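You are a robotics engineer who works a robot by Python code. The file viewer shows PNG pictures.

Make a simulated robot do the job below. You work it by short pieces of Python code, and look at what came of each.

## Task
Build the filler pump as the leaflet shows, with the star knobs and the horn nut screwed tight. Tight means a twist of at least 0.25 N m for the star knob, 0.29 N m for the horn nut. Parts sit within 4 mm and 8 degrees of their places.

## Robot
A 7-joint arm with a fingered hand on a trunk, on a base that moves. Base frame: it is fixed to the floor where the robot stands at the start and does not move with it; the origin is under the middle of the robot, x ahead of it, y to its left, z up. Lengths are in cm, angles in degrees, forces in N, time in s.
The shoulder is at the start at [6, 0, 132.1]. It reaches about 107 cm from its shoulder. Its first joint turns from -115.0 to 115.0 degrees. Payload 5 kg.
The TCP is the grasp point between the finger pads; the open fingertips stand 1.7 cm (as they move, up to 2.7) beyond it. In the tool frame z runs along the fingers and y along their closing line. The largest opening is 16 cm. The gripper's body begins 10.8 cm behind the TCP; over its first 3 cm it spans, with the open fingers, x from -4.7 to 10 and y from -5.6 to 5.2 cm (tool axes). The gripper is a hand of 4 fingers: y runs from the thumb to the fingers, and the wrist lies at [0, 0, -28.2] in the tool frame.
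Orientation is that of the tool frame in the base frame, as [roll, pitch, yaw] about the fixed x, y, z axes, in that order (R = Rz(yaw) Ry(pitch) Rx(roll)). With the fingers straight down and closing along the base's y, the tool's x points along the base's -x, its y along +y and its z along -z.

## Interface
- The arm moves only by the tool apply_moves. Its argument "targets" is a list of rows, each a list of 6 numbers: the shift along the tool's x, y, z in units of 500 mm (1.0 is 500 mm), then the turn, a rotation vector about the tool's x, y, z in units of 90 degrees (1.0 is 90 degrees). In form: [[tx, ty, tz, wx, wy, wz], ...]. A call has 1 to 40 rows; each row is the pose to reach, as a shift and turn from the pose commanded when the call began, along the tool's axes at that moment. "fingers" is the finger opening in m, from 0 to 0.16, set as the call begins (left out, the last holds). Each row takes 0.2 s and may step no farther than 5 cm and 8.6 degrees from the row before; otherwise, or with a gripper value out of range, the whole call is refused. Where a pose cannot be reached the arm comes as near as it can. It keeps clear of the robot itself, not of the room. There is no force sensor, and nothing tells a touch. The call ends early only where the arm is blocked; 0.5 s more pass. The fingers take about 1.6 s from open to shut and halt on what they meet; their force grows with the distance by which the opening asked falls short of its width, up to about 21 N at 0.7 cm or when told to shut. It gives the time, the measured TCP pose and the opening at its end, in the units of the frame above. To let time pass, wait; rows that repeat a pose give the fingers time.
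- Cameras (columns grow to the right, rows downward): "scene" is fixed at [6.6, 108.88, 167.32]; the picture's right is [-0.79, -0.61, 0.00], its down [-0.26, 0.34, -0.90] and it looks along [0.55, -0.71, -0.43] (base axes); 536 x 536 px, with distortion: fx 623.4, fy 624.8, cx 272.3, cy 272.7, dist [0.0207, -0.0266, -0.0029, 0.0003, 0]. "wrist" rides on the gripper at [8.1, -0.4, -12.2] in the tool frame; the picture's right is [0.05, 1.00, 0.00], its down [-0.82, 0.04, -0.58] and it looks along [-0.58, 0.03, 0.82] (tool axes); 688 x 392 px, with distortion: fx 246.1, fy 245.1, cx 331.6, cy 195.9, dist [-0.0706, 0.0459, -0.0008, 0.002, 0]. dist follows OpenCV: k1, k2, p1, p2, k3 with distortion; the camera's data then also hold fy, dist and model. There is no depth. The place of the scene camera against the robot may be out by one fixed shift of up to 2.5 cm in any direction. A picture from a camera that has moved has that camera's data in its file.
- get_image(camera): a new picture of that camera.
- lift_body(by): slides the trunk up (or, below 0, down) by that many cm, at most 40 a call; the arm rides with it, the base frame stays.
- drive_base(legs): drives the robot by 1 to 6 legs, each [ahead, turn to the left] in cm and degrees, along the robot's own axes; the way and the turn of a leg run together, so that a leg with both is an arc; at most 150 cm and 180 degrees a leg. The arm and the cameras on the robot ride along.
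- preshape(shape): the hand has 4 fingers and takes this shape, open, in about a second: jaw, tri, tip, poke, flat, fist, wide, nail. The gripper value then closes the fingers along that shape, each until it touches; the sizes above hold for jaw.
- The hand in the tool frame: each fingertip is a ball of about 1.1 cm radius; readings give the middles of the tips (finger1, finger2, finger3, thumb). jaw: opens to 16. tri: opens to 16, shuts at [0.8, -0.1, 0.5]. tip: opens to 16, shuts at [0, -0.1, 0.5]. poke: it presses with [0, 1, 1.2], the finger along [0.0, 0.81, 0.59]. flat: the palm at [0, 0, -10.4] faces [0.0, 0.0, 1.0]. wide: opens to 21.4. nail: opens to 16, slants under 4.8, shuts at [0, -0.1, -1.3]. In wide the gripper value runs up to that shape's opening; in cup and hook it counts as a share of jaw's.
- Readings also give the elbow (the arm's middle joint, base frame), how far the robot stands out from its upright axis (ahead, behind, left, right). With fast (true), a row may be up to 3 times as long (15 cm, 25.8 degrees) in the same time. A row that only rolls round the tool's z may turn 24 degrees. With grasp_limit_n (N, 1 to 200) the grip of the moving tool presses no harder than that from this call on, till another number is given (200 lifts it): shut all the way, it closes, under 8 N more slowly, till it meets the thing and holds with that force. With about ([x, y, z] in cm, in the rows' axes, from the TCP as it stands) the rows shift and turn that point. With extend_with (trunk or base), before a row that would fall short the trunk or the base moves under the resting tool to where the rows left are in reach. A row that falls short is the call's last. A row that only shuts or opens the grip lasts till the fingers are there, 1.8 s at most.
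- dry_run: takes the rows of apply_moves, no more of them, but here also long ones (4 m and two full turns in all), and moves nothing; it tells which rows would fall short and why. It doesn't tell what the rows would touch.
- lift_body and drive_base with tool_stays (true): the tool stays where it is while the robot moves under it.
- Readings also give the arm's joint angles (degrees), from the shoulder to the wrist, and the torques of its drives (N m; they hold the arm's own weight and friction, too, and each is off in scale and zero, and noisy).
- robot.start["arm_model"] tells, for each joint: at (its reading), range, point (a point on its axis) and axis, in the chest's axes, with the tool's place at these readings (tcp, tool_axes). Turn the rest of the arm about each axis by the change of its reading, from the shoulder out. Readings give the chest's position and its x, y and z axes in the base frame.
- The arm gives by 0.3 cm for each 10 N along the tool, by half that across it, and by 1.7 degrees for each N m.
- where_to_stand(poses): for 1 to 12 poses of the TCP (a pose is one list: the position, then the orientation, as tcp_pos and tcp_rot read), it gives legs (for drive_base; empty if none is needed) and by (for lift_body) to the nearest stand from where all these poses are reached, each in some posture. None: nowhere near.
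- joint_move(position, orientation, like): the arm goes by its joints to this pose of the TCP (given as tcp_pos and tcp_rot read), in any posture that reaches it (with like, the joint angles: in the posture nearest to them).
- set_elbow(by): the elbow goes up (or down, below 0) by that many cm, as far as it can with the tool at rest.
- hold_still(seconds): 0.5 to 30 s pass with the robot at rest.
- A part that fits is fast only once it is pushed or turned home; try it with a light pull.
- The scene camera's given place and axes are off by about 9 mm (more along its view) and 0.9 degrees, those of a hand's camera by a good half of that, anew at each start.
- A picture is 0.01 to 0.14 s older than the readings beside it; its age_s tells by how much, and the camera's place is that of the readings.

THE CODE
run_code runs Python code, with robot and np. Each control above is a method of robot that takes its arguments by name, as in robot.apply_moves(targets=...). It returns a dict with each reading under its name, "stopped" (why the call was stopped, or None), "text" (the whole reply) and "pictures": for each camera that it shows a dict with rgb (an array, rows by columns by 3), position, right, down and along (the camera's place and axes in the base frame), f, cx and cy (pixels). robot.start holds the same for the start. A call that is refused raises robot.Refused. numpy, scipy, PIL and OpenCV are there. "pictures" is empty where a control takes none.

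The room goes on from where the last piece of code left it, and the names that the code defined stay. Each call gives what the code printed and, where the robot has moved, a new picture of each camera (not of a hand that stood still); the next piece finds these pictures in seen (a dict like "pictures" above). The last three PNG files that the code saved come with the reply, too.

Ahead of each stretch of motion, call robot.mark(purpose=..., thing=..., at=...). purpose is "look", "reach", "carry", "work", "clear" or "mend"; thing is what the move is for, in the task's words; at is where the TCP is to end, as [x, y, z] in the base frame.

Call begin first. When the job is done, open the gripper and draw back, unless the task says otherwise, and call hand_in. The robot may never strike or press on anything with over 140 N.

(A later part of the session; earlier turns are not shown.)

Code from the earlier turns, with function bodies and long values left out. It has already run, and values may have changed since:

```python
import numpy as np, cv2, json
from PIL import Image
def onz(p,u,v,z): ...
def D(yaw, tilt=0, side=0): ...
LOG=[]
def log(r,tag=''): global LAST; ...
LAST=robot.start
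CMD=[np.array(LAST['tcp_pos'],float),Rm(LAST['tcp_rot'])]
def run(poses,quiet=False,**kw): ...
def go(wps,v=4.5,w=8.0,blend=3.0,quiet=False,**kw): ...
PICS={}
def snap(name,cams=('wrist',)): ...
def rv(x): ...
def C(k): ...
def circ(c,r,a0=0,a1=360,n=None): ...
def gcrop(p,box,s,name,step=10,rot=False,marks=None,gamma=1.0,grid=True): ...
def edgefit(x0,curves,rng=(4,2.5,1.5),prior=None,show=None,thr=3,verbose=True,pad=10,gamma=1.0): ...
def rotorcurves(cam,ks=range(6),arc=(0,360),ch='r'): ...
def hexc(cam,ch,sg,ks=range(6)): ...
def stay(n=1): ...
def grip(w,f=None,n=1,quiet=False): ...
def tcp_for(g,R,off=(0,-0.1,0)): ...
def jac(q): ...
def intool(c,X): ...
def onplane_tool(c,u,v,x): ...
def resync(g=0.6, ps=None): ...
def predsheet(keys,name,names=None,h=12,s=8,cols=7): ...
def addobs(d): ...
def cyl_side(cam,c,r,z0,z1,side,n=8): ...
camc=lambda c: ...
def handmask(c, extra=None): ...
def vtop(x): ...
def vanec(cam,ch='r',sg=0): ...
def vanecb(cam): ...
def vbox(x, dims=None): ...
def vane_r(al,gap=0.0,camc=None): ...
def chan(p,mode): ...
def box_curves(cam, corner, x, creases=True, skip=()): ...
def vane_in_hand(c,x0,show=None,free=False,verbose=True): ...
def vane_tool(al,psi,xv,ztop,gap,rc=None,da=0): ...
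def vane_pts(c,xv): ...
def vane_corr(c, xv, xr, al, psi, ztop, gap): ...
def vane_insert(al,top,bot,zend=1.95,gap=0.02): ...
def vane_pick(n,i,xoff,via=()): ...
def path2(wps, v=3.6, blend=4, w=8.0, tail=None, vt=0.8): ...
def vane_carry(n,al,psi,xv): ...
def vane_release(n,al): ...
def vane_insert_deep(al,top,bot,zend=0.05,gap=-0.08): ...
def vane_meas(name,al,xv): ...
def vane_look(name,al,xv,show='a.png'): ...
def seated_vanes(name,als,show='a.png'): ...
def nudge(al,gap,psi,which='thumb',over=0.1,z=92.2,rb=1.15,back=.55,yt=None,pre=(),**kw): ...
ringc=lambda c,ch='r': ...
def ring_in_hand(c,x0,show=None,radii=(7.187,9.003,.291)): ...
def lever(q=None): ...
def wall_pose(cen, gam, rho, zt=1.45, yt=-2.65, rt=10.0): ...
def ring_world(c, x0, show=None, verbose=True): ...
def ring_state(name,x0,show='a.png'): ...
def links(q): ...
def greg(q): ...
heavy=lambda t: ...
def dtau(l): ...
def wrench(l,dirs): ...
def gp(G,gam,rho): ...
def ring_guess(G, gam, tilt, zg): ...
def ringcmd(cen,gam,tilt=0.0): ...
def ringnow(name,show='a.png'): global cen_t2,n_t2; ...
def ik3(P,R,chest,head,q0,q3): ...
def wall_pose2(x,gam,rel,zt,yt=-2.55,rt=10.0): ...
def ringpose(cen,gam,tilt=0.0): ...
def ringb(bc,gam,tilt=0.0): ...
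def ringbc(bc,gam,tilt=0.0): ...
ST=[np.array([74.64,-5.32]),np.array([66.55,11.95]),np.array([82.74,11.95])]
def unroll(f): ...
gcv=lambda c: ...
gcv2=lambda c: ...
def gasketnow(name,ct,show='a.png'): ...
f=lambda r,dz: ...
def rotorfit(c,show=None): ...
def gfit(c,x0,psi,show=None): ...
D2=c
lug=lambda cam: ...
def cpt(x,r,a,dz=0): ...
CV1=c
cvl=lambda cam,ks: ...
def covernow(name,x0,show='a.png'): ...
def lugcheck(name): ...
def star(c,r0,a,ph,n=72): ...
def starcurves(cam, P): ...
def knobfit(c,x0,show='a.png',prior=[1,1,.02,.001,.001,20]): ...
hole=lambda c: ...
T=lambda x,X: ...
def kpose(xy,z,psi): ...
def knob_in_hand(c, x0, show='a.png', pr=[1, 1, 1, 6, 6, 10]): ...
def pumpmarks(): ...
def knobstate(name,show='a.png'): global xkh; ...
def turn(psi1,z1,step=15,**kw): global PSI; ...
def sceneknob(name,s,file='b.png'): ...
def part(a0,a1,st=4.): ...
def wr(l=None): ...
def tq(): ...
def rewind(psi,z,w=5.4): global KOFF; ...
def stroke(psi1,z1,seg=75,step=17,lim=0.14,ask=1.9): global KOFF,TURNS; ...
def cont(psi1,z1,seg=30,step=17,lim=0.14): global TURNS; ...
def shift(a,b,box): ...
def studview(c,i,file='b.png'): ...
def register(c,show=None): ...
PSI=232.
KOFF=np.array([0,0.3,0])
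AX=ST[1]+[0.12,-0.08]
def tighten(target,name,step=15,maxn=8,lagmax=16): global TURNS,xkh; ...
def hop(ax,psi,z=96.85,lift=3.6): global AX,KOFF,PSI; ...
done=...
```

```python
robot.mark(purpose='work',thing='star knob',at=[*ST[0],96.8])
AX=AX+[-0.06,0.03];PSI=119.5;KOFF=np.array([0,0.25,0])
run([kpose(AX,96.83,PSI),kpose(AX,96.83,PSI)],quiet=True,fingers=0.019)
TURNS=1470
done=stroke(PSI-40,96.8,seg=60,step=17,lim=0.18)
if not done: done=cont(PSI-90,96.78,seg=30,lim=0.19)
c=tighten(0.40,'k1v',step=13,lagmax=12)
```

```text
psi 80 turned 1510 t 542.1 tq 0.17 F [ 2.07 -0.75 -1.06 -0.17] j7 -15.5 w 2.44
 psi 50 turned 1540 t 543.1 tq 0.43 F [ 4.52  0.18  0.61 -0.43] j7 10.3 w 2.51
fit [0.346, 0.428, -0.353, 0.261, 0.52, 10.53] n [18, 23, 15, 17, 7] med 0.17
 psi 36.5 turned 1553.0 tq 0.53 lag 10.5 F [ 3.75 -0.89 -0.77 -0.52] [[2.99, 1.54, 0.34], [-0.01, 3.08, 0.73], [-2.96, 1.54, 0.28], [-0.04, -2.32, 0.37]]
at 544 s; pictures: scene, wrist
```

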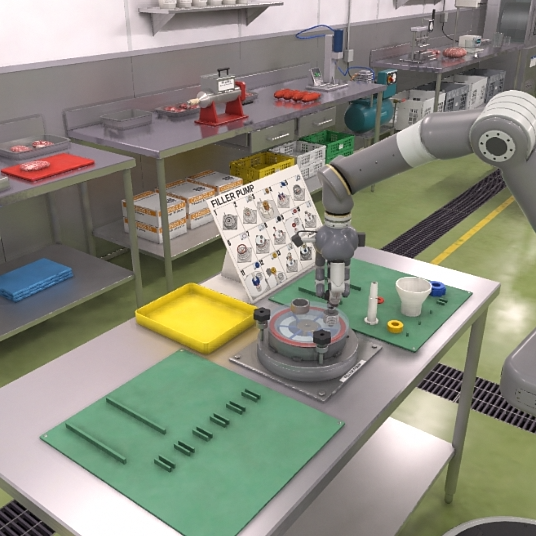

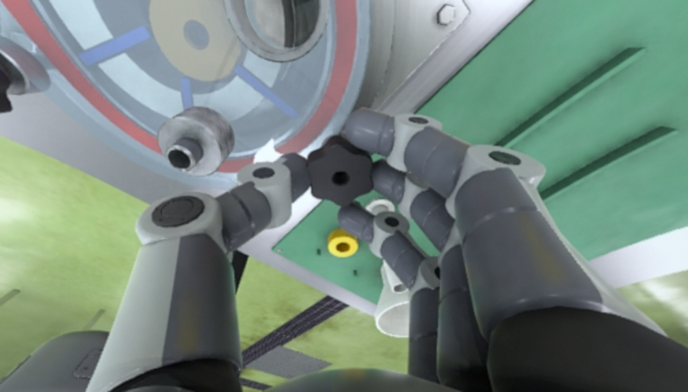

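```python
cams=[D2,CV1,handmask(C('k3a')),handmask(C('k1t')),handmask(C('cv4')),handmask(C('k1u')),handmask(C('rw13'))]
xs=edgefit([73.5,-27.46,85.78,1.6,.75],[(cam,lambda x,i=i:circ(x[:3],x[i],n=30),'r',s) for cam in cams for i,s in ((3,-1),(4,1))],prior=[1,1,1,1,1],rng=(4,2.5,1.5),show='a.png')
SEAL=xs.copy()
for l in LOG:
    if l.get('shape') in('tip','nail'): print(l['time'],l['shape'],l['gripper_width'],l['fingertips'])
    if l['time']>100: break
```

```text
fit [73.574, -27.468, 85.952, 1.678, 0.747] n [30, 30, 30, 30, 5, 10, 28, 27, 30, 30, 29, 30, 30, 30] med 0.34
44.2 tip 15.91 [[3.0, 11.97, -1.05], [0.08, 9.17, 0.58], [-2.94, 12.26, -1.22], [0.02, -8.95, 0.5]]
47.0 tip 6.72 [[3.01, 12.4, -1.44], [0.01, 4.4, 0.56], [-3.02, 12.22, -1.3], [0.02, -4.52, 0.33]]
48.2 tip 6.72 [[2.99, 12.57, -1.5], [0.01, 4.4, 0.56], [-3.02, 12.22, -1.3], [0.02, -4.52, 0.33]]
50.2 tip 4.33 [[3.0, 9.78, 0.28], [0.03, 2.99, 0.67], [-3.0, 9.74, 0.28], [0.0, -3.36, 0.32]]
52.4 tip 4.29 [[2.97, 9.45, 0.41], [-0.04, 3.15, 0.6], [-3.03, 9.56, 0.37], [0.0, -3.36, 0.32]]
56.0 tip 4.31 [[2.97, 9.45, 0.41], [-0.04, 3.15, 0.6], [-3.03, 9.56, 0.37], [0.0, -3.36, 0.32]]
57.4 tip 4.3 [[2.97, 9.45, 0.41], [-0.04, 3.15, 0.6], [-3.03, 9.56, 0.37], [0.0, -3.29, 0.3]]
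58.7 tip 5.96 [[3.0, 12.26, -1.29], [-0.02, 3.79, 0.59], [-3.05, 12.28, -1.34], [0.05, -4.46, 0.36]]
59.9 tip 5.54 [[3.05, 12.43, -1.53], [-0.02, 3.79, 0.59], [-3.04, 12.49, -1.54], [-0.02, -4.06, 0.39]]
63.0 tip 2.07 [[2.95, 12.44, -1.5], [-0.02, 2.22, 0.69], [-3.04, 12.49, -1.54], [-0.05, -2.31, 0.38]]
64.2 tip 2.07 [[2.95, 12.44, -1.5], [-0.02, 2.22, 0.69], [-3.04, 12.49, -1.54], [-0.05, -2.31, 0.38]]
65.7 tip 0.24 [[3.04, 11.45, -0.71], [0.04, 0.95, 0.56], [-3.0, 11.37, -0.68], [0.02, -1.42, 0.46]]
67.1 tip 0.29 [[2.97, 9.66, 0.43], [0.04, 0.95, 0.56], [-3.02, 9.43, 0.28], [0.02, -1.42, 0.46]]
70.5 tip 0.29 [[2.97, 9.53, 0.47], [0.04, 0.95, 0.56], [-3.02, 9.43, 0.28], [0.02, -1.42, 0.46]]
71.1 tip 0.29 [[2.97, 9.53, 0.47], [0.04, 0.95, 0.56], [-3.02, 9.43, 0.28], [0.02, -1.42, 0.46]]
72.4 tip 0.3 [[2.97, 9.53, 0.47], [0.04, 0.95, 0.56], [-3.02, 9.43, 0.28], [0.06, -1.38, 0.37]]
73.9 tip 2.46 [[3.07, 11.73, -0.82], [-0.04, 2.07, 0.55], [-2.99, 12.44, -1.36], [0.02, -2.54, 0.39]]
75.0 tip 2.02 [[2.97, 12.2, -1.12], [-0.04, 2.07, 0.55], [-3.0, 12.52, -1.51], [0.06, -2.37, 0.52]]
77.9 tip 2.02 [[2.99, 12.52, -1.45], [-0.04, 2.07, 0.55], [-3.0, 12.52, -1.51], [0.06, -2.37, 0.52]]
79.2 tip 2.02 [[2.99, 12.52, -1.45], [-0.04, 2.07, 0.55], [-3.0, 12.52, -1.51], [0.06, -2.37, 0.52]]
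80.7 tip 0.21 [[3.02, 11.34, -0.59], [0.04, 1.12, 0.63], [-3.02, 11.32, -0.44], [-0.02, -1.2, 0.41]]
81.9 tip 0.21 [[3.01, 9.92, 0.32], [0.04, 1.12, 0.63], [-2.95, 9.49, 0.4], [-0.02, -1.2, 0.41]]
86.1 tip 0.21 [[3.01, 9.92, 0.32], [0.04, 1.12, 0.63], [-2.95, 9.49, 0.4], [-0.02, -1.2, 0.41]]
87.5 tip 0.17 [[3.02, 9.66, 0.43], [0.04, 1.12, 0.63], [-2.95, 9.49, 0.4], [-0.02, -1.2, 0.41]]
89.0 tip 2.55 [[2.99, 12.21, -1.23], [0.01, 2.16, 0.6], [-3.0, 12.39, -1.36], [-0.07, -2.67, 0.38]]
90.1 tip 2.13 [[2.97, 12.42, -1.45], [0.01, 2.16, 0.6], [-3.04, 12.14, -1.2], [0.04, -2.34, 0.39]]
92.9 tip 2.13 [[2.97, 12.42, -1.45], [0.01, 2.16, 0.6], [-3.04, 12.14, -1.2], [0.04, -2.34, 0.39]]
96.0 tip 2.13 [[2.97, 12.36, -1.54], [0.01, 2.16, 0.6], [-3.04, 12.14, -1.2], [0.04, -2.34, 0.39]]
97.1 tip 2.13 [[2.97, 12.36, -1.54], [0.01, 2.16, 0.6], [-3.04, 12.14, -1.2], [0.04, -2.34, 0.39]]
98.8 tip 0.29 [[3.04, 11.18, -0.36], [0.0, 0.95, 0.56], [-2.97, 11.24, -0.46], [-0.07, -1.42, 0.37]]
100.0 tip 0.22 [[2.97, 9.5, 0.41], [0.0, 0.95, 0.56], [-2.95, 9.58, 0.41], [-0.07, -1.42, 0.37]]
104.5 tip 0.22 [[2.97, 9.49, 0.52], [0.0, 0.95, 0.56], [-3.04, 9.57, 0.47], [-0.07, -1.42, 0.37]]
at 544 s; pictures: a.png
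```

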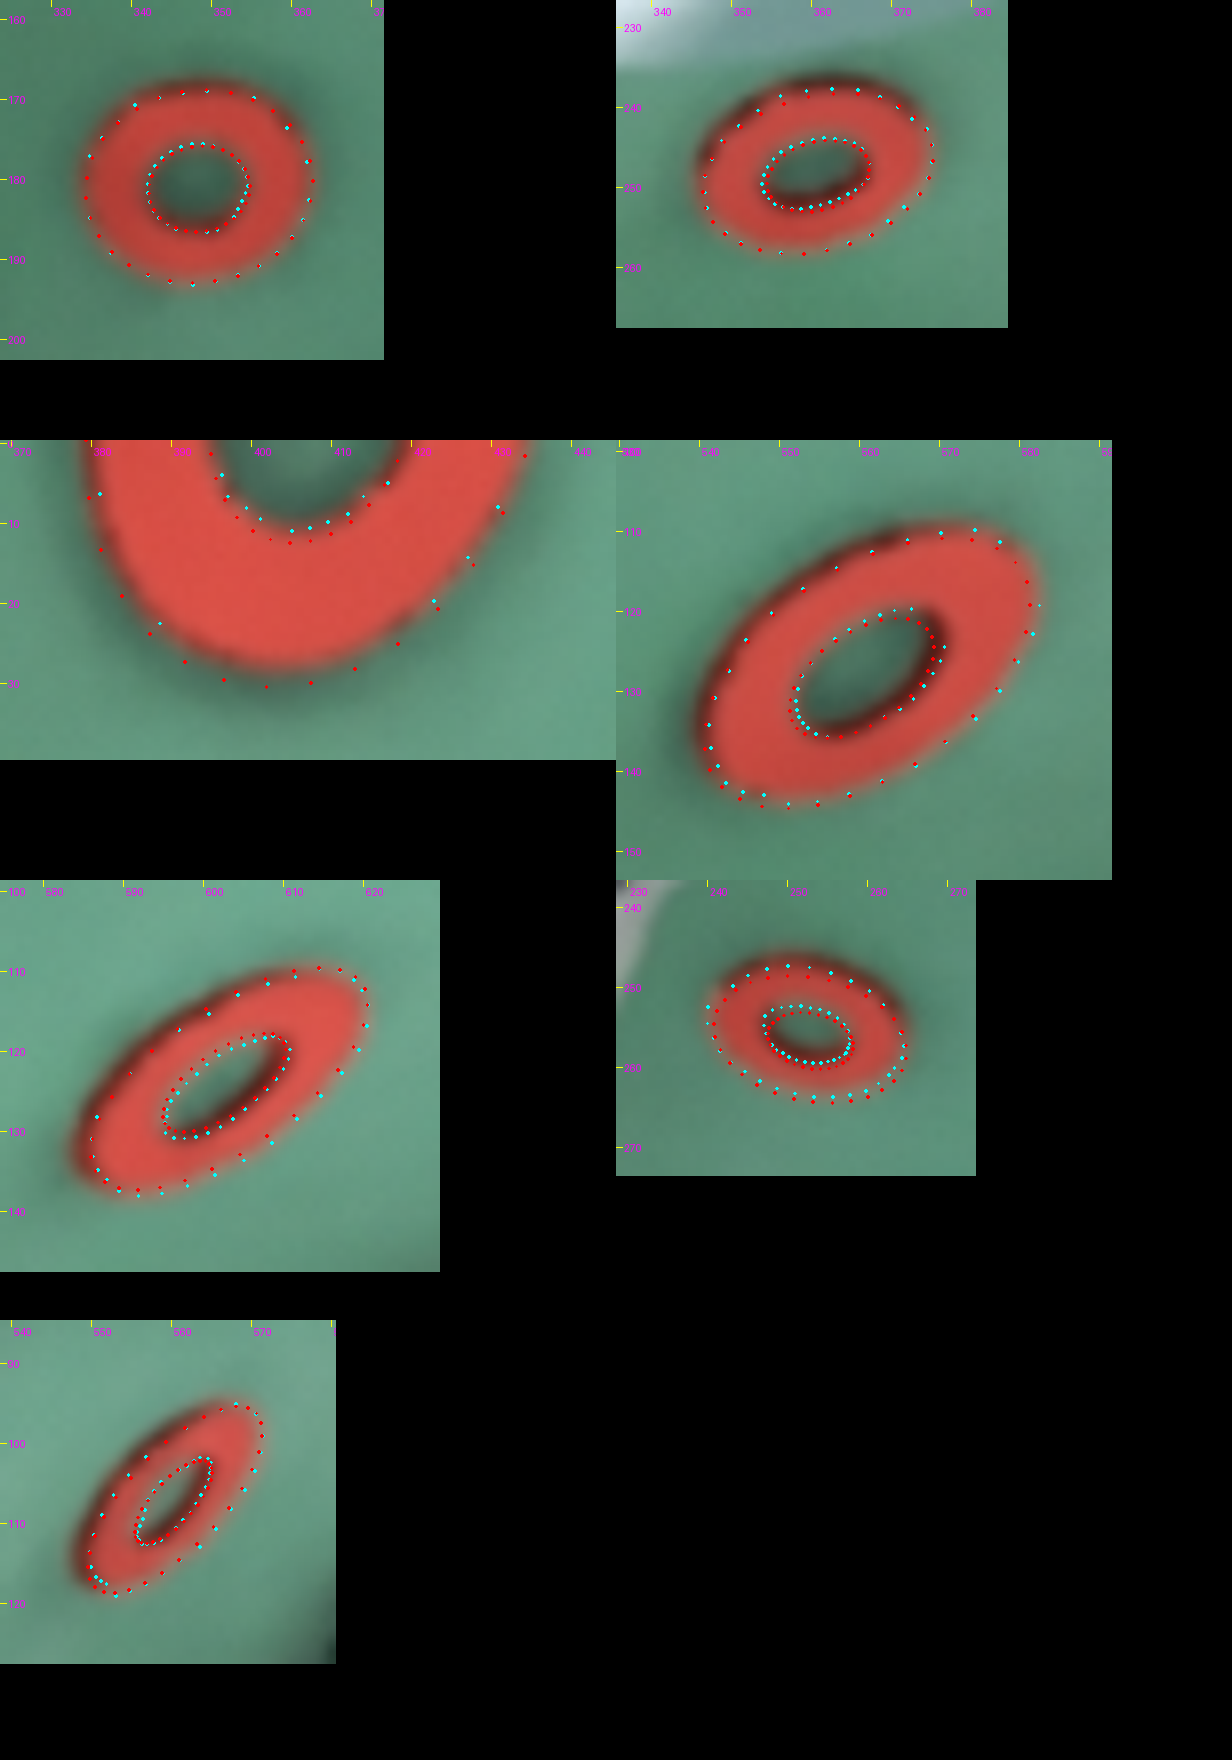

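```python
p0,R0=CMD[0].copy(),CMD[1].copy()
robot.mark(purpose='clear',thing='star knob',at=(p0+[0,-2,5]).tolist())
run(stay(1),quiet=True,fingers=0.056)
go([(p0+[0,0,3],R0),(p0+[0.5,-3,5.5],D(28))],v=3,blend=2)
robot.mark(purpose='reach',thing='small seal',at=[73.57,-27.47,90])
r=log(robot.preshape(shape='nail'));print(r['fingertips'],r['gripper_width'])
go([(np.array([75,-24,101.5]),D(5)),(np.array([73.6,-27.5,95]),D(0)),(np.array([73.57,-27.4,89.5]),D(0))],v=3.6,blend=3,fingers=0.044)
snap('s1',('wrist','scene'));c=handmask(C('s1'));print(LAST['fingertips'])
Image.fromarray(PICS['s1']['rgb']).resize((1376,784),Image.BICUBIC).save('/tmp/b.png')
```

```text
t 546.2 tcp [ 75.01  -7.97 102.14] rot [-179.7   -0.1   28.1] err [ 0.01  0.16 -0.15] [0.31 0.05 0.1 ] w 5.58 stop None
   q [-46.  28. -49.  96.   1.  78.  26.] tq [  0.22 -24.15  -5.28 -12.33  -0.44  -0.06  -0.05] chest [14.9, -11.69, 110.15]
[[2.99, 12.21, -1.21], [0.02, 8.92, 0.76], [-3.08, 12.03, -1.2], [0.03, -9.02, 0.41]] 15.96
t 550.0 tcp [ 73.5  -27.3   89.59] rot [-179.9   -0.1    0.2] err [-0.07  0.1   0.09] [ 0.1 -0.1  0.2] w 4.63 stop None
   q [-25.  41. -50. 102.  20.  65.  28.] tq [  0.61 -25.25  -6.89 -10.31  -0.41  -0.13  -0.02] chest [14.88, -11.72, 110.11]
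[[3.01, 12.33, -1.41], [0.03, 3.17, -1.22], [-3.04, 12.4, -1.42], [0.02, -3.52, -1.28]]
at 550 s; pictures: scene, wrist, b.png
```

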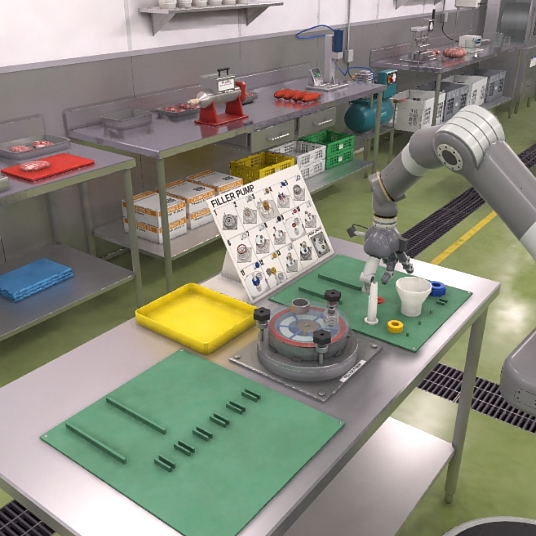

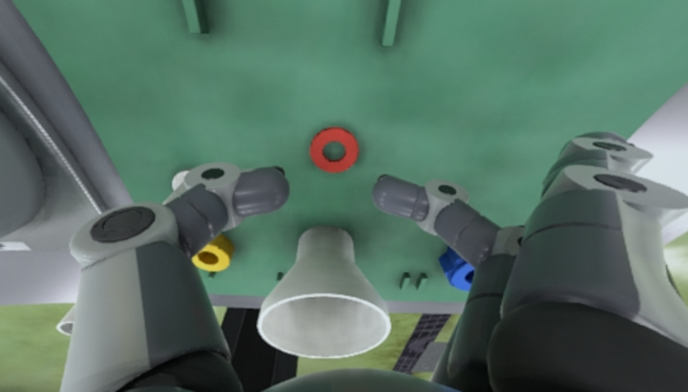

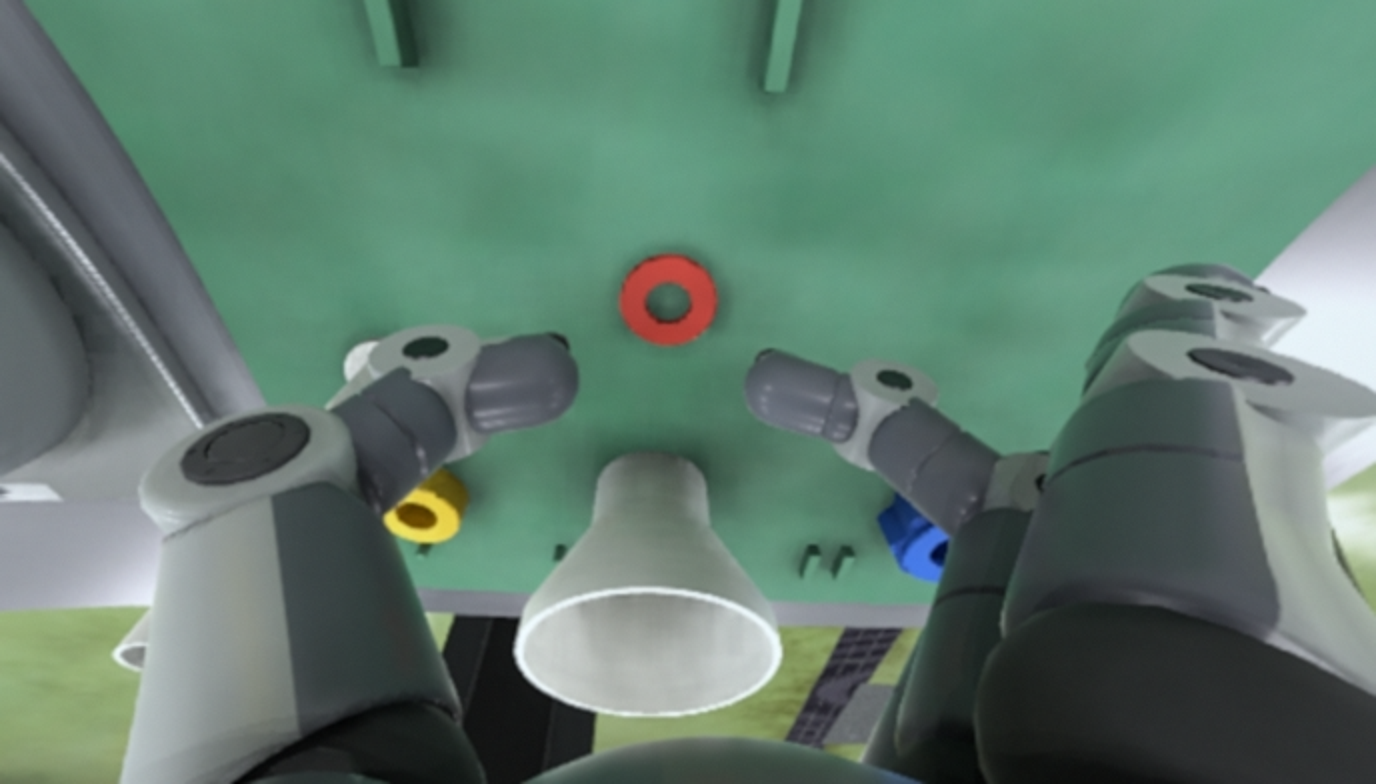

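```python
print(list(PICS.keys()))
from PIL import Image
Image.fromarray(PICS['s1']['wrist']['rgb'] if 'wrist' in PICS['s1'] else PICS['s1']['rgb']).resize((1376,784),Image.LANCZOS).save('s1.png')
```

```text
['w0', 'w1', 'w1_s', 'lA', 'lA_s', 'lB', 'lB_s', 'p1', 'p1_s', 'r1', 'r1_s', 'sc', 'r2', 'r3', 'r3_s', 'r4', 'r4_s', 'r5', 'r6', 'r7', 'r7_s', 'r8', 'r8_s', 'r9', 'r9_s', 'r10', 'r10_s', 'c1', 'c1_s', 'c2', 'c3', 'c4', 'c4_s', 'c5', 'c5_s', 'c6', 'c7', 'c7_s', 'v1a', 'v1a_s', 'v1b', 'v1c', 'v1c_s', 'v1d', 'v1e', 'v1f', 'v1g', 'v1g_s', 'v2a', 'v2c', 'v2d', 'v2f', 'v2g', 'v2g_s', 'n2', 'n2_s', 'v3a', 'v3c', 'v3d', 'v3f', 'v3g', 'v3g_s', 'v4a', 'v4c', 'v4d', 'v4f', 'v4g', 'v4g_s', 'n4', 'n4_s', 'v5a', 'v5c', 'v5d', 'v5f', 'v5g', 'v5g_s', 'n5', 'n5_s', 'v6a', 'v6c', 'v6d', 'v6f', 'v6g', 'v6g_s', 'n6', 'n6_s', 'n7', 'n7_s', 'n8', 'n8_s', 'g1', 'g1_s', 'g2', 'g2_s', 'g3', 'g4', 'g4_s', 'g5', 'g6', 'g6_s', 'g7', 'g8', 'g8_s', 'g9', 'g9_s', 'g10', 'g10_s', 'g11', 'g11_s', 'g12', 'g12_s', 'h0', 'h0_s', 'rw2', 'rw2_s', 'rw3', 'rw3_s', 'rw4', 'rw4_s', 'rw5', 'rw5_s', 'rw6', 'rw6_s', 'rw7', 'rw7_s', 'rw8', 'rw8_s', 'rw9', 'rw9_s', 'rw10', 'rw10_s', 'rw11', 'rw11_s', 'rw12', 'rw12_s', 'rw13', 'rw13_s', 'g3_s', 'g5_s', 'd1', 'd1_s', 'd2', 'd2_s', 'cv1', 'cv1_s', 'cv2', 'cv2_s', 'cv3', 'cv3_s', 'cv4', 'cv4_s', 'cv5', 'cv5_s', 'cv6', 'cv6_s', 'cv7', 'cv7_s', 'cv8', 'cv8_s', 'k1a', 'k1a_s', 'k1b', 'k1c', 'k1c_s', 'k1d', 'k1d_s', 'k1e', 'k1e_s', 'k1f', 'k1f_s', 'k1g', 'k1g_s', 'k1h', 'k1h_s', 'k1i', 'k1i_s', 'k1j', 'k1j_s', 'k1k', 'k1k_s', 'k1l', 'k1l_s', 'k1m', 'k1n', 'k1n_s', 'k1o', 'k1o_s', 'k1p', 'k1p_s', 'k1q', 'k1q_s', 'k1r', 'k1r_s', 'k1s', 'k1s_s', 'k1t', 'k1t_s', 'k2a', 'k2a_s', 'k2b', 'k2b_s', 'k2c', 'k2c_s', 'k2d', 'k2d_s', 'k2e', 'k2e_s', 'k2f', 'k2f_s', 'k3a', 'k3a_s',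 'k3b', 'k3b_s', 'k3c', 'k3c_s', 'k3d', 'k3d_s', 'k3e', 'k3e_s', 'k3f', 'k3f_s', 'k3g', 'k3g_s', 'k3h', 'k3h_s', 'k3i', 'k2g', 'k2g_s', 'k2h', 'k1u', 'k1u_s', 'k1v', 's1', 's1_s']
at 550 s; pictures: s1.png
```

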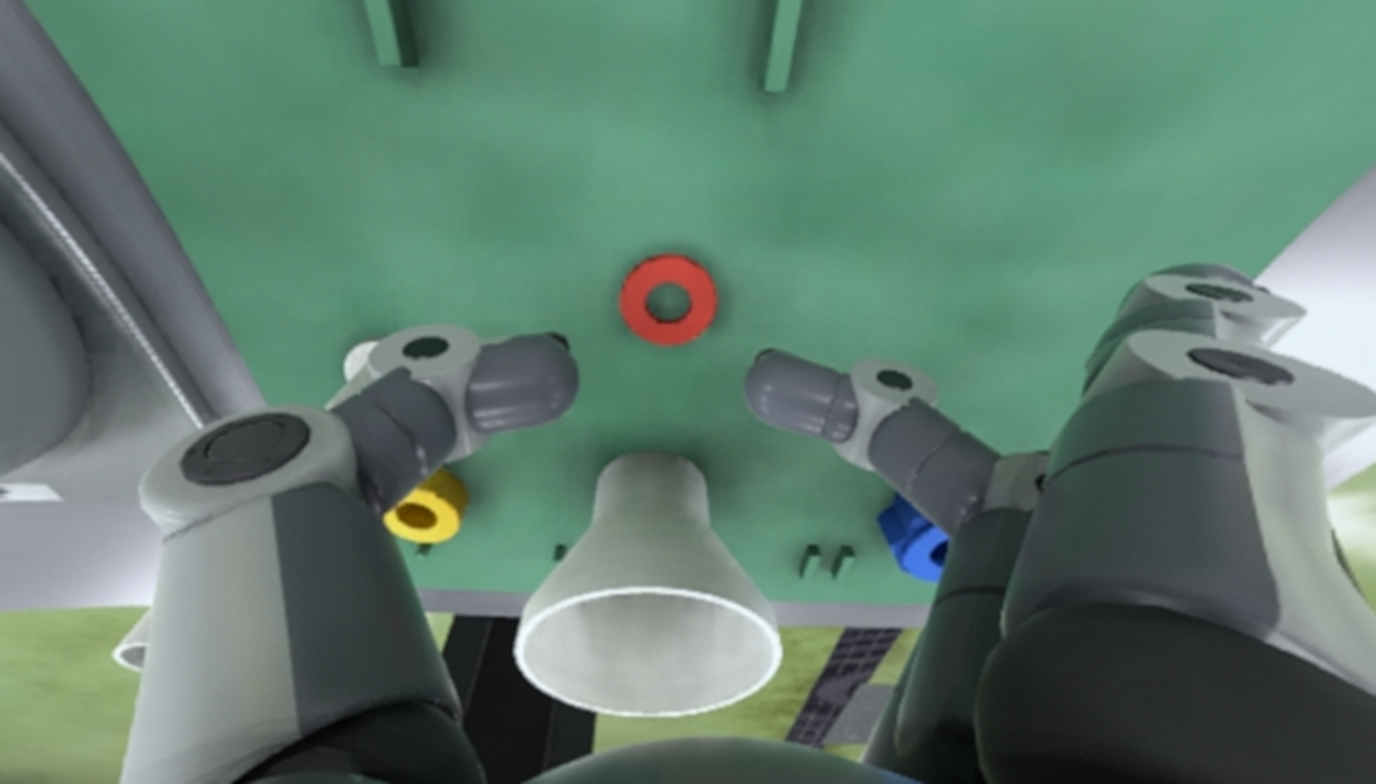

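```python
c=C('s1')
x=edgefit([73.57,-27.47,1.66,.75],[(c,lambda x:circ([x[0],x[1],85.9],x[2]),'rg',-1),(c,lambda x:circ([x[0],x[1],85.9],x[3]),'rg',1)],rng=(4,1.5),show='f.png')
print({k:v for k,v in LAST.items() if k not in('text','pictures')})
```

```text
fit [73.592, -27.484, 1.706, 0.758] n [72, 72] med 0.11
{'stopped': None, 'time': 550.0, 'tcp_pos': [73.5, -27.3, 89.59], 'tcp_rot': [-179.9, -0.1, 0.2], 'gripper_width': 4.63, 'shape': 'nail', 'fingertips': [[3.01, 12.33, -1.41], [0.03, 3.17, -1.22], [-3.04, 12.4, -1.42], [0.02, -3.52, -1.28]], 'joint angles': [-25.2, 40.9, -49.7, 101.9, 20.0, 64.7, 27.8], 'joint torques': [0.61, -25.25, -6.89, -10.31, -0.41, -0.13, -0.02], 'elbow': [47.38, -5.19, 137.75], "joints allow a turn about the tool's z of": [220.0, -260.0], 'trunk travel left (down, up)': [-71.0, 28.0], 'robot x, y, heading': [14.97, -11.47, -4.2], 'stands out': [70.3, 30.2, 34.5, 34.5], 'chest position': [14.88, -11.72, 110.11], 'chest axes': [[0.9972, -0.0754, -0.0001], [0.0754, 0.9972, -0.0001], [0.0001, 0.0001, 1.0]]}
at 550 s; pictures: f.png
```

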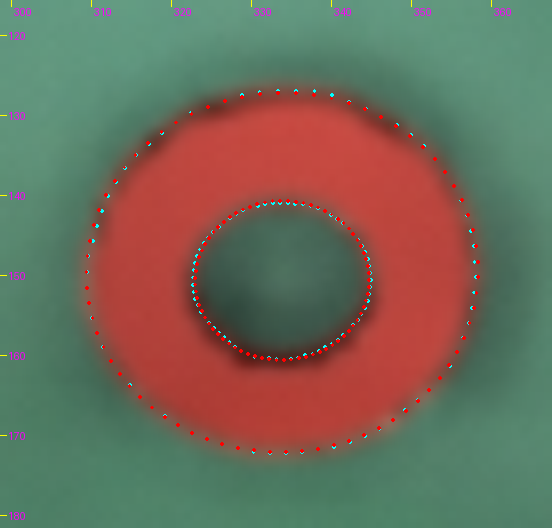

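```python
robot.mark(purpose='reach',thing='small red seal',at=[73.6,-27.65,85.8])
run(path2([([73.66,-27.72,87.2],D(0)),([73.66,-27.72,85.85],D(0))],v=1.5,blend=1.5,vt=0.7))
print(LAST['fingertips'],wr()[0])
snap('s2');c=C('s2')
x=edgefit([73.57,-27.47,1.66,.75],[(c,lambda x:circ([x[0],x[1],85.9],x[2]),'rg',-1),(c,lambda x:circ([x[0],x[1],85.9],x[3]),'rg',1)],rng=(4,1.5))
gcrop(PICS['s2'],(250,140,430,240),7,'f.png')
```

```text
t 551.5 tcp [ 73.6  -27.65  85.91] rot [-179.9   -0.1    0.2] err [-0.06  0.07  0.06] [ 0.1 -0.1  0.2] w 4.28 stop None
   q [-24.  45. -48. 102.  25.  61.  26.] tq [  0.8  -26.23  -7.05  -9.55  -0.32  -0.24   0.01] chest [14.94, -11.63, 110.12]
[[3.02, 12.21, -1.31], [0.03, 3.17, -1.22], [-2.98, 12.3, -1.25], [-0.03, -3.54, -1.37]] [ 0.74 -0.13  2.05 -0.02]
fit [73.611, -27.489, 1.711, 0.756] n [72, 72] med 0.27
at 551 s; pictures: scene, wrist, f.png
```

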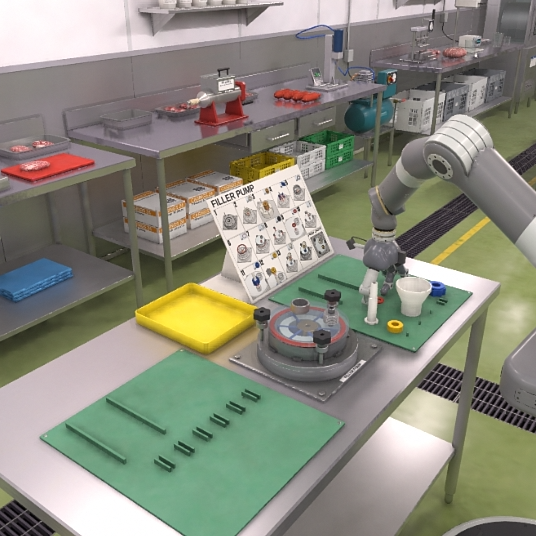

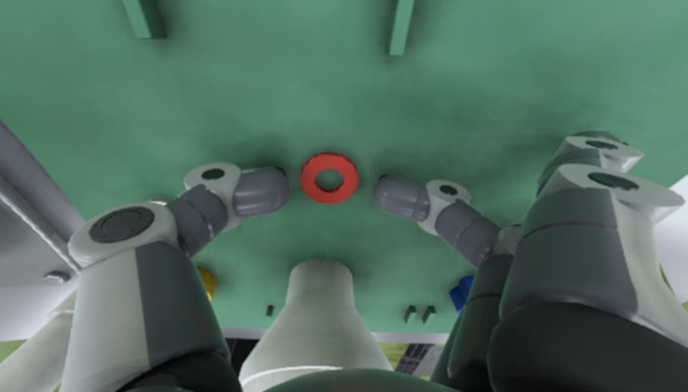

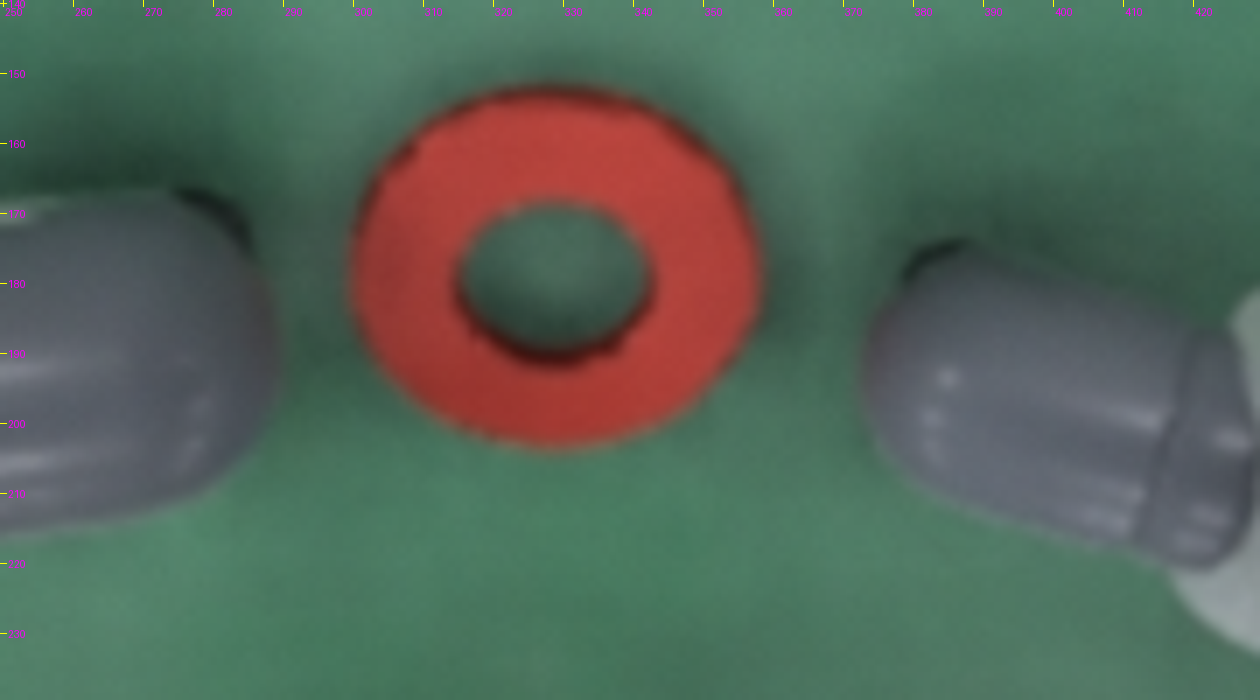

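```python
c=C('s2');T=PICS['s2']['tcp']
def toolx(c,u,v,T,x0=0):
    # intersect ray with tool plane x=x0
    p=onz(c,u,v,T[0][2]-5);o=c['position'];d=p-o
    ol=T[1].T@(o-T[0]);dl=T[1].T@d;t=(x0-ol[0])/dl[0];return ol+t*dl
for uv in [(280,167),(285,173),(383,175),(378.5,179)]:
    for x0 in (0,.3,.5): print(uv,x0,toolx(c,*uv,T,x0).round(2))
print([ (l['time'],l['gripper_width'],l['fingertips'][1],l['fingertips'][3]) for l in LOG[-3:]])
r=robot.get_image(camera='wrist');print({k:v for k,v in r.items() if k in('gripper_width','fingertips','tcp_pos')})
# triangulate seal height from s1,s2
c1=C('s1')
x=edgefit([73.57,-27.47,85.9,1.66,.75],[(cc,f,ch,s) for cc in (c1,c) for f,ch,s in [(lambda x:circ(x[:3],x[3]),'r',-1),(lambda x:circ(x[:3],x[4]),'r',1)]],rng=(3,1.5),show='f.png')
```

```text
(280, 167) 0 [ 0.   -3.17  1.25]
(280, 167) 0.3 [ 0.3  -3.07  0.72]
(280, 167) 0.5 [ 0.5  -2.99  0.36]
(285, 173) 0 [ 0.   -2.76  0.55]
(285, 173) 0.3 [ 0.3  -2.67  0.04]
(285, 173) 0.5 [ 0.5  -2.61 -0.3 ]
(383, 175) 0 [0.   3.16 0.86]
(383, 175) 0.3 [0.3  3.02 0.34]
(383, 175) 0.5 [ 0.5   2.92 -0.  ]
(378.5, 179) 0 [0.   2.8  0.36]
(378.5, 179) 0.3 [ 0.3   2.67 -0.14]
(378.5, 179) 0.5 [ 0.5   2.58 -0.47]
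[(547.1, 15.96, [0.02, 8.92, 0.76], [0.03, -9.02, 0.41]), (550.0, 4.63, [0.03, 3.17, -1.22], [0.02, -3.52, -1.28]), (551.5, 4.28, [0.03, 3.17, -1.22], [-0.03, -3.54, -1.37])]
{}
fit [73.509, -27.49, 85.831, 1.692, 0.806] n [72, 72, 72, 72] med 0.22
at 551 s; pictures: f.png
```

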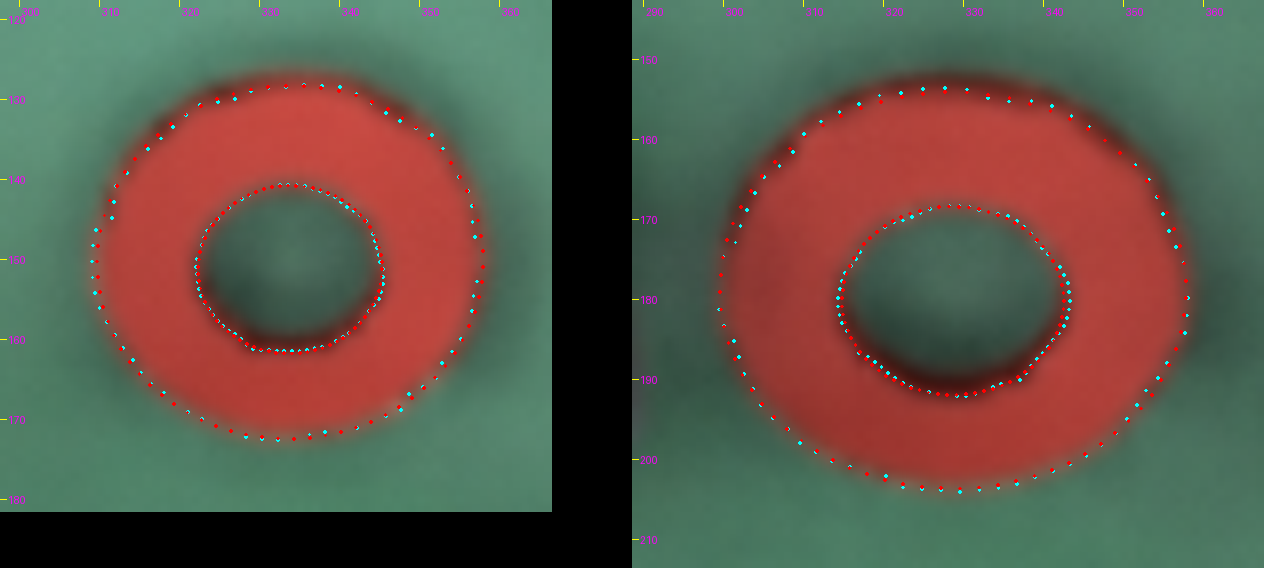

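```python
run([(np.array([73.64,-27.72,85.62]),D(0))]);print(LAST['fingertips'],wr()[0])
grip(0,5,n=2)
print(wr()[0])
snap('s3');gcrop(PICS['s3'],(250,140,430,240),7,'f.png')
```

```text
t 552.1 tcp [ 73.43 -27.62  85.57] rot [-179.9   -0.1    0.2] err [-0.21  0.1  -0.05] [ 0.1 -0.1  0.2] w 4.28 stop None
   q [-24.  45. -48. 102.  25.  61.  26.] tq [  0.89 -25.74  -7.12  -9.7   -0.36  -0.15   0.  ] chest [14.95, -11.63, 110.12]
[[3.02, 12.21, -1.31], [0.03, 3.17, -1.22], [-2.98, 12.3, -1.25], [-0.03, -3.54, -1.37]] [ 0.7  -0.15  2.02 -0.01]
t 554.0 tcp [ 73.49 -27.85  85.89] rot [179.3  -0.1   0.2] err [-0.15 -0.13  0.27] [-0.7 -0.1  0.2] w 2.18 stop None
   q [-24.  45. -48. 102.  25.  61.  26.] tq [ -0.96 -24.9   -5.05  -7.96   0.2    0.6   -0.01] chest [14.93, -11.63, 110.13]
   tips [[3.0, 11.37, -0.54], [0.04, 2.02, -1.08], [-2.95, 11.35, -0.56], [-0.01, -2.57, -1.36]]
[-0.31  3.4  -0.93 -0.  ]
at 554 s; pictures: scene, wrist, f.png
```

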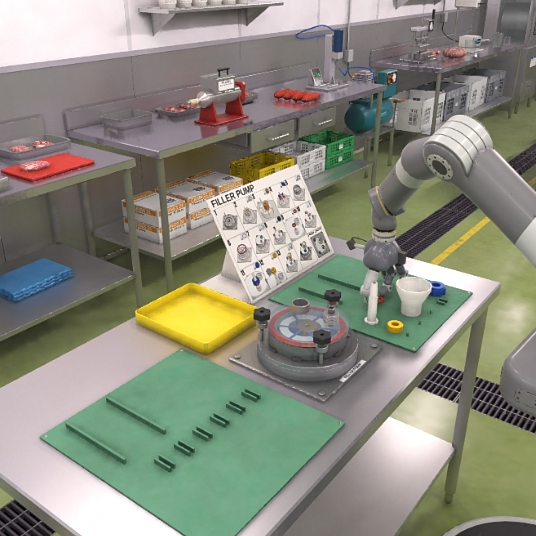

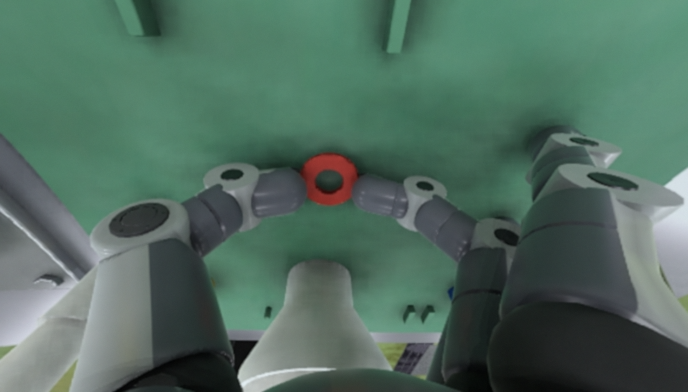

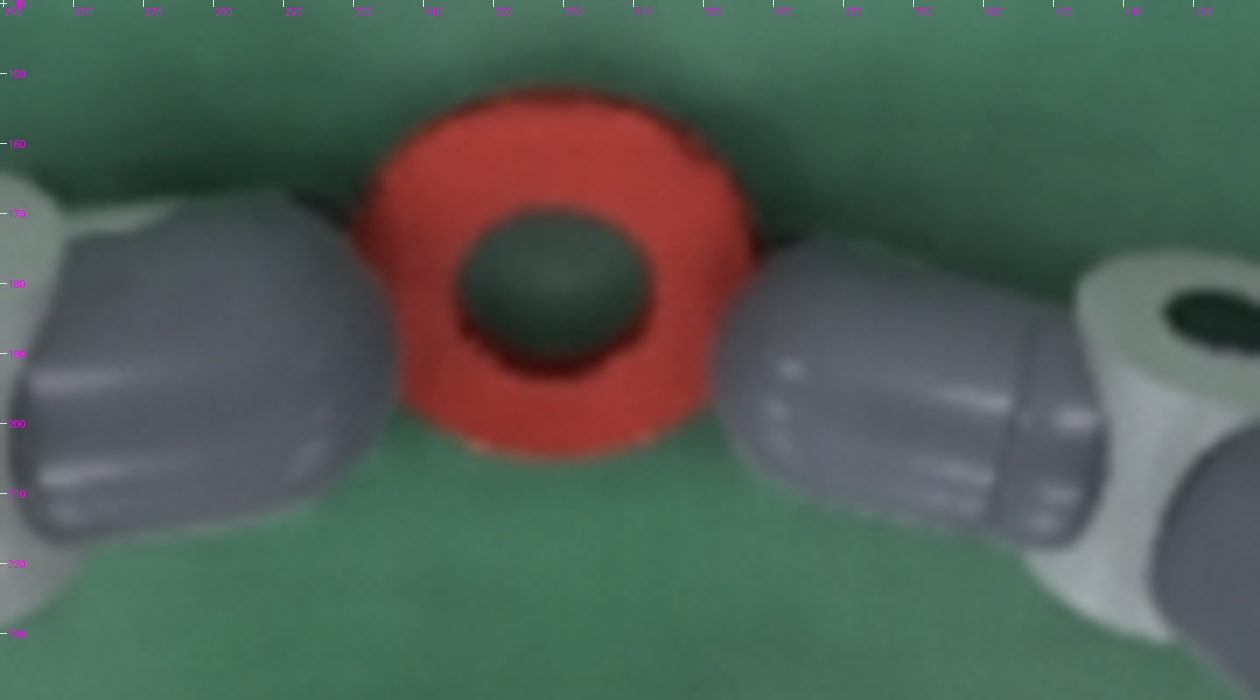

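```python
robot.mark(purpose='carry',thing='small red seal',at=[70.3,2.2,97.2])
p=CMD[0].copy()
run([(p+np.array([0,0,.8*k]),D(0)) for k in range(1,7)]);print(LAST['fingertips'],wr()[0])
snap('s4');gcrop(PICS['s4'],(250,140,430,240),7,'f.png')
```

```text
t 555.7 tcp [ 73.62 -27.67  90.56] rot [-179.9   -0.1    0.2] err [-0.02  0.05  0.14] [ 0.1 -0.1  0.2] w 2.19 stop None
   q [-25.  41. -51. 101.  19.  66.  27.] tq [  0.88 -25.21  -6.77 -10.56  -0.5   -0.06  -0.05] chest [14.97, -11.63, 110.12]
[[2.98, 10.04, 0.25], [0.04, 2.02, -1.08], [-3.05, 10.43, 0.09], [-0.01, -2.57, -1.36]] [-0.21  0.17  3.42  0.04]
at 556 s; pictures: scene, wrist, f.png
```

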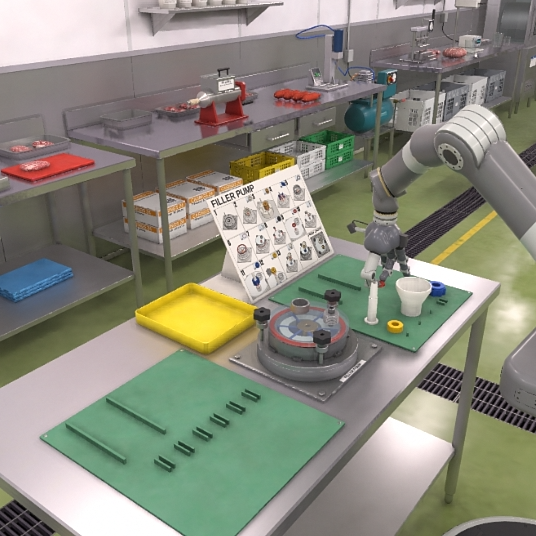

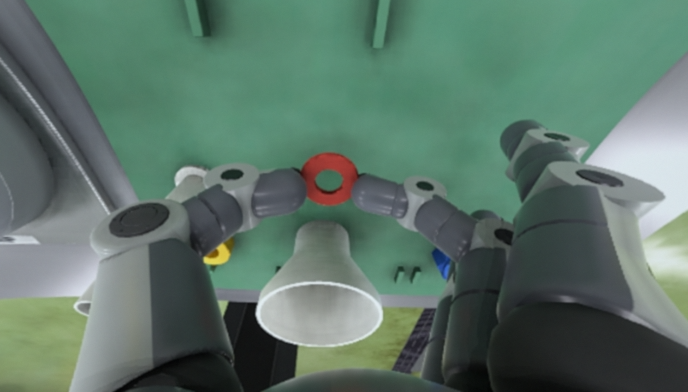

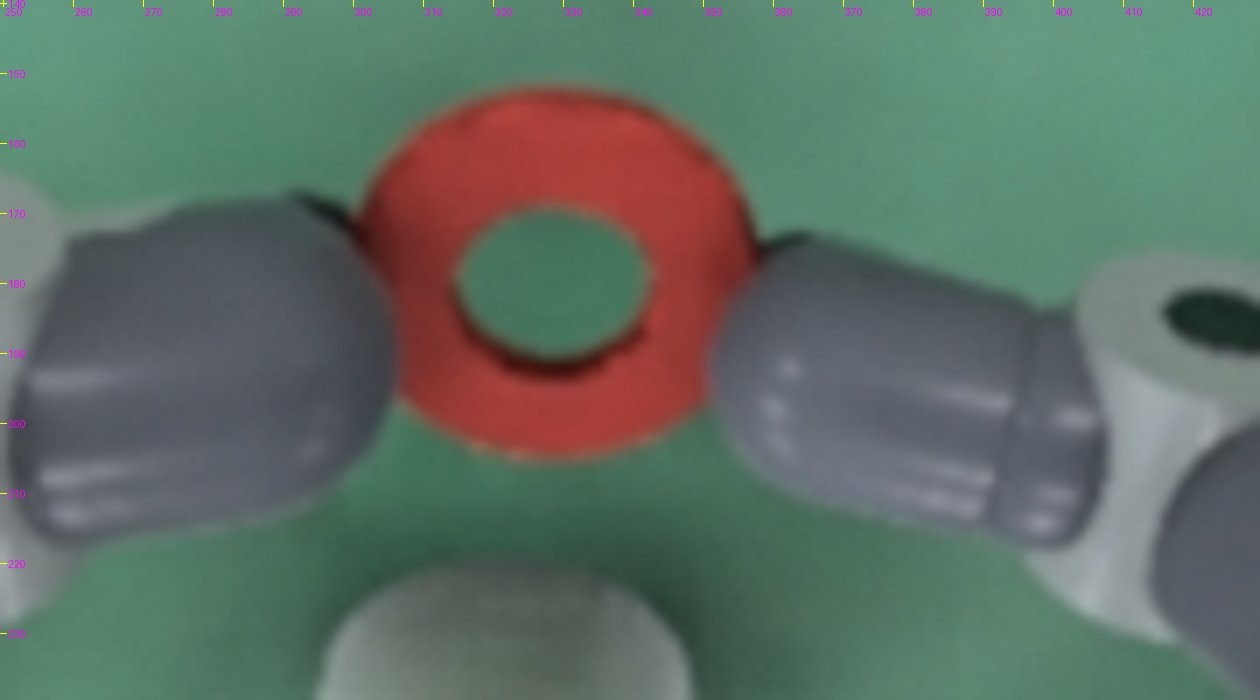

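```python
c=C('s4');T=PICS['s4']['tcp']
tl=lambda T,P:T[0]+np.atleast_2d(P)@T[1].T
x=edgefit([0,-.2,.1,1.70,.77],[(c,lambda x:tl(T,circ(x[:3],x[3],-50,50)),'rg',0),(c,lambda x:tl(T,circ(x[:3],x[3],140,220)),'rg',0),(c,lambda x:tl(T,circ(x[:3],x[4])),'rg',0)],prior=[1,1,.05,.05,.05],rng=(3,1.5))
SOFF=x[:3].copy()
OUT=np.array([70.32,2.24,97.85])
R=D(-30);tgt=OUT+np.array([0,0,2.0])-R@np.array([SOFF[0],SOFF[1],0])
run(path2([([73.4,-27,100.8],D(0)),(tgt+np.array([0,0,1.2]),R),(tgt,R)],v=3.4,blend=5,vt=.6))
print(LAST['fingertips'])
snap('s5',('wrist','scene'));gcrop(PICS['s5'],(250,110,430,240),7,'f.png')
```

```text
fit [-0.072, -0.154, 0.096, 1.793, 0.765] n [20, 16, 72] med 0.24
t 559.2 tcp [70.11  2.03 99.91] rot [179.9   0.  -29.8] err [-0.2  -0.04  0.06] [-0.09  0.05  0.2 ] w 2.19 stop None
   q [-72.  35. -68. 104.  13.  78.  85.] tq [  0.22 -20.99  -7.48 -10.63  -0.43  -0.18  -0.02] chest [14.95, -11.61, 110.13]
[[3.0, 10.08, 0.08], [0.04, 2.02, -1.08], [-3.05, 10.43, 0.09], [-0.01, -2.57, -1.36]]
at 559 s; pictures: scene, wrist, f.png
```

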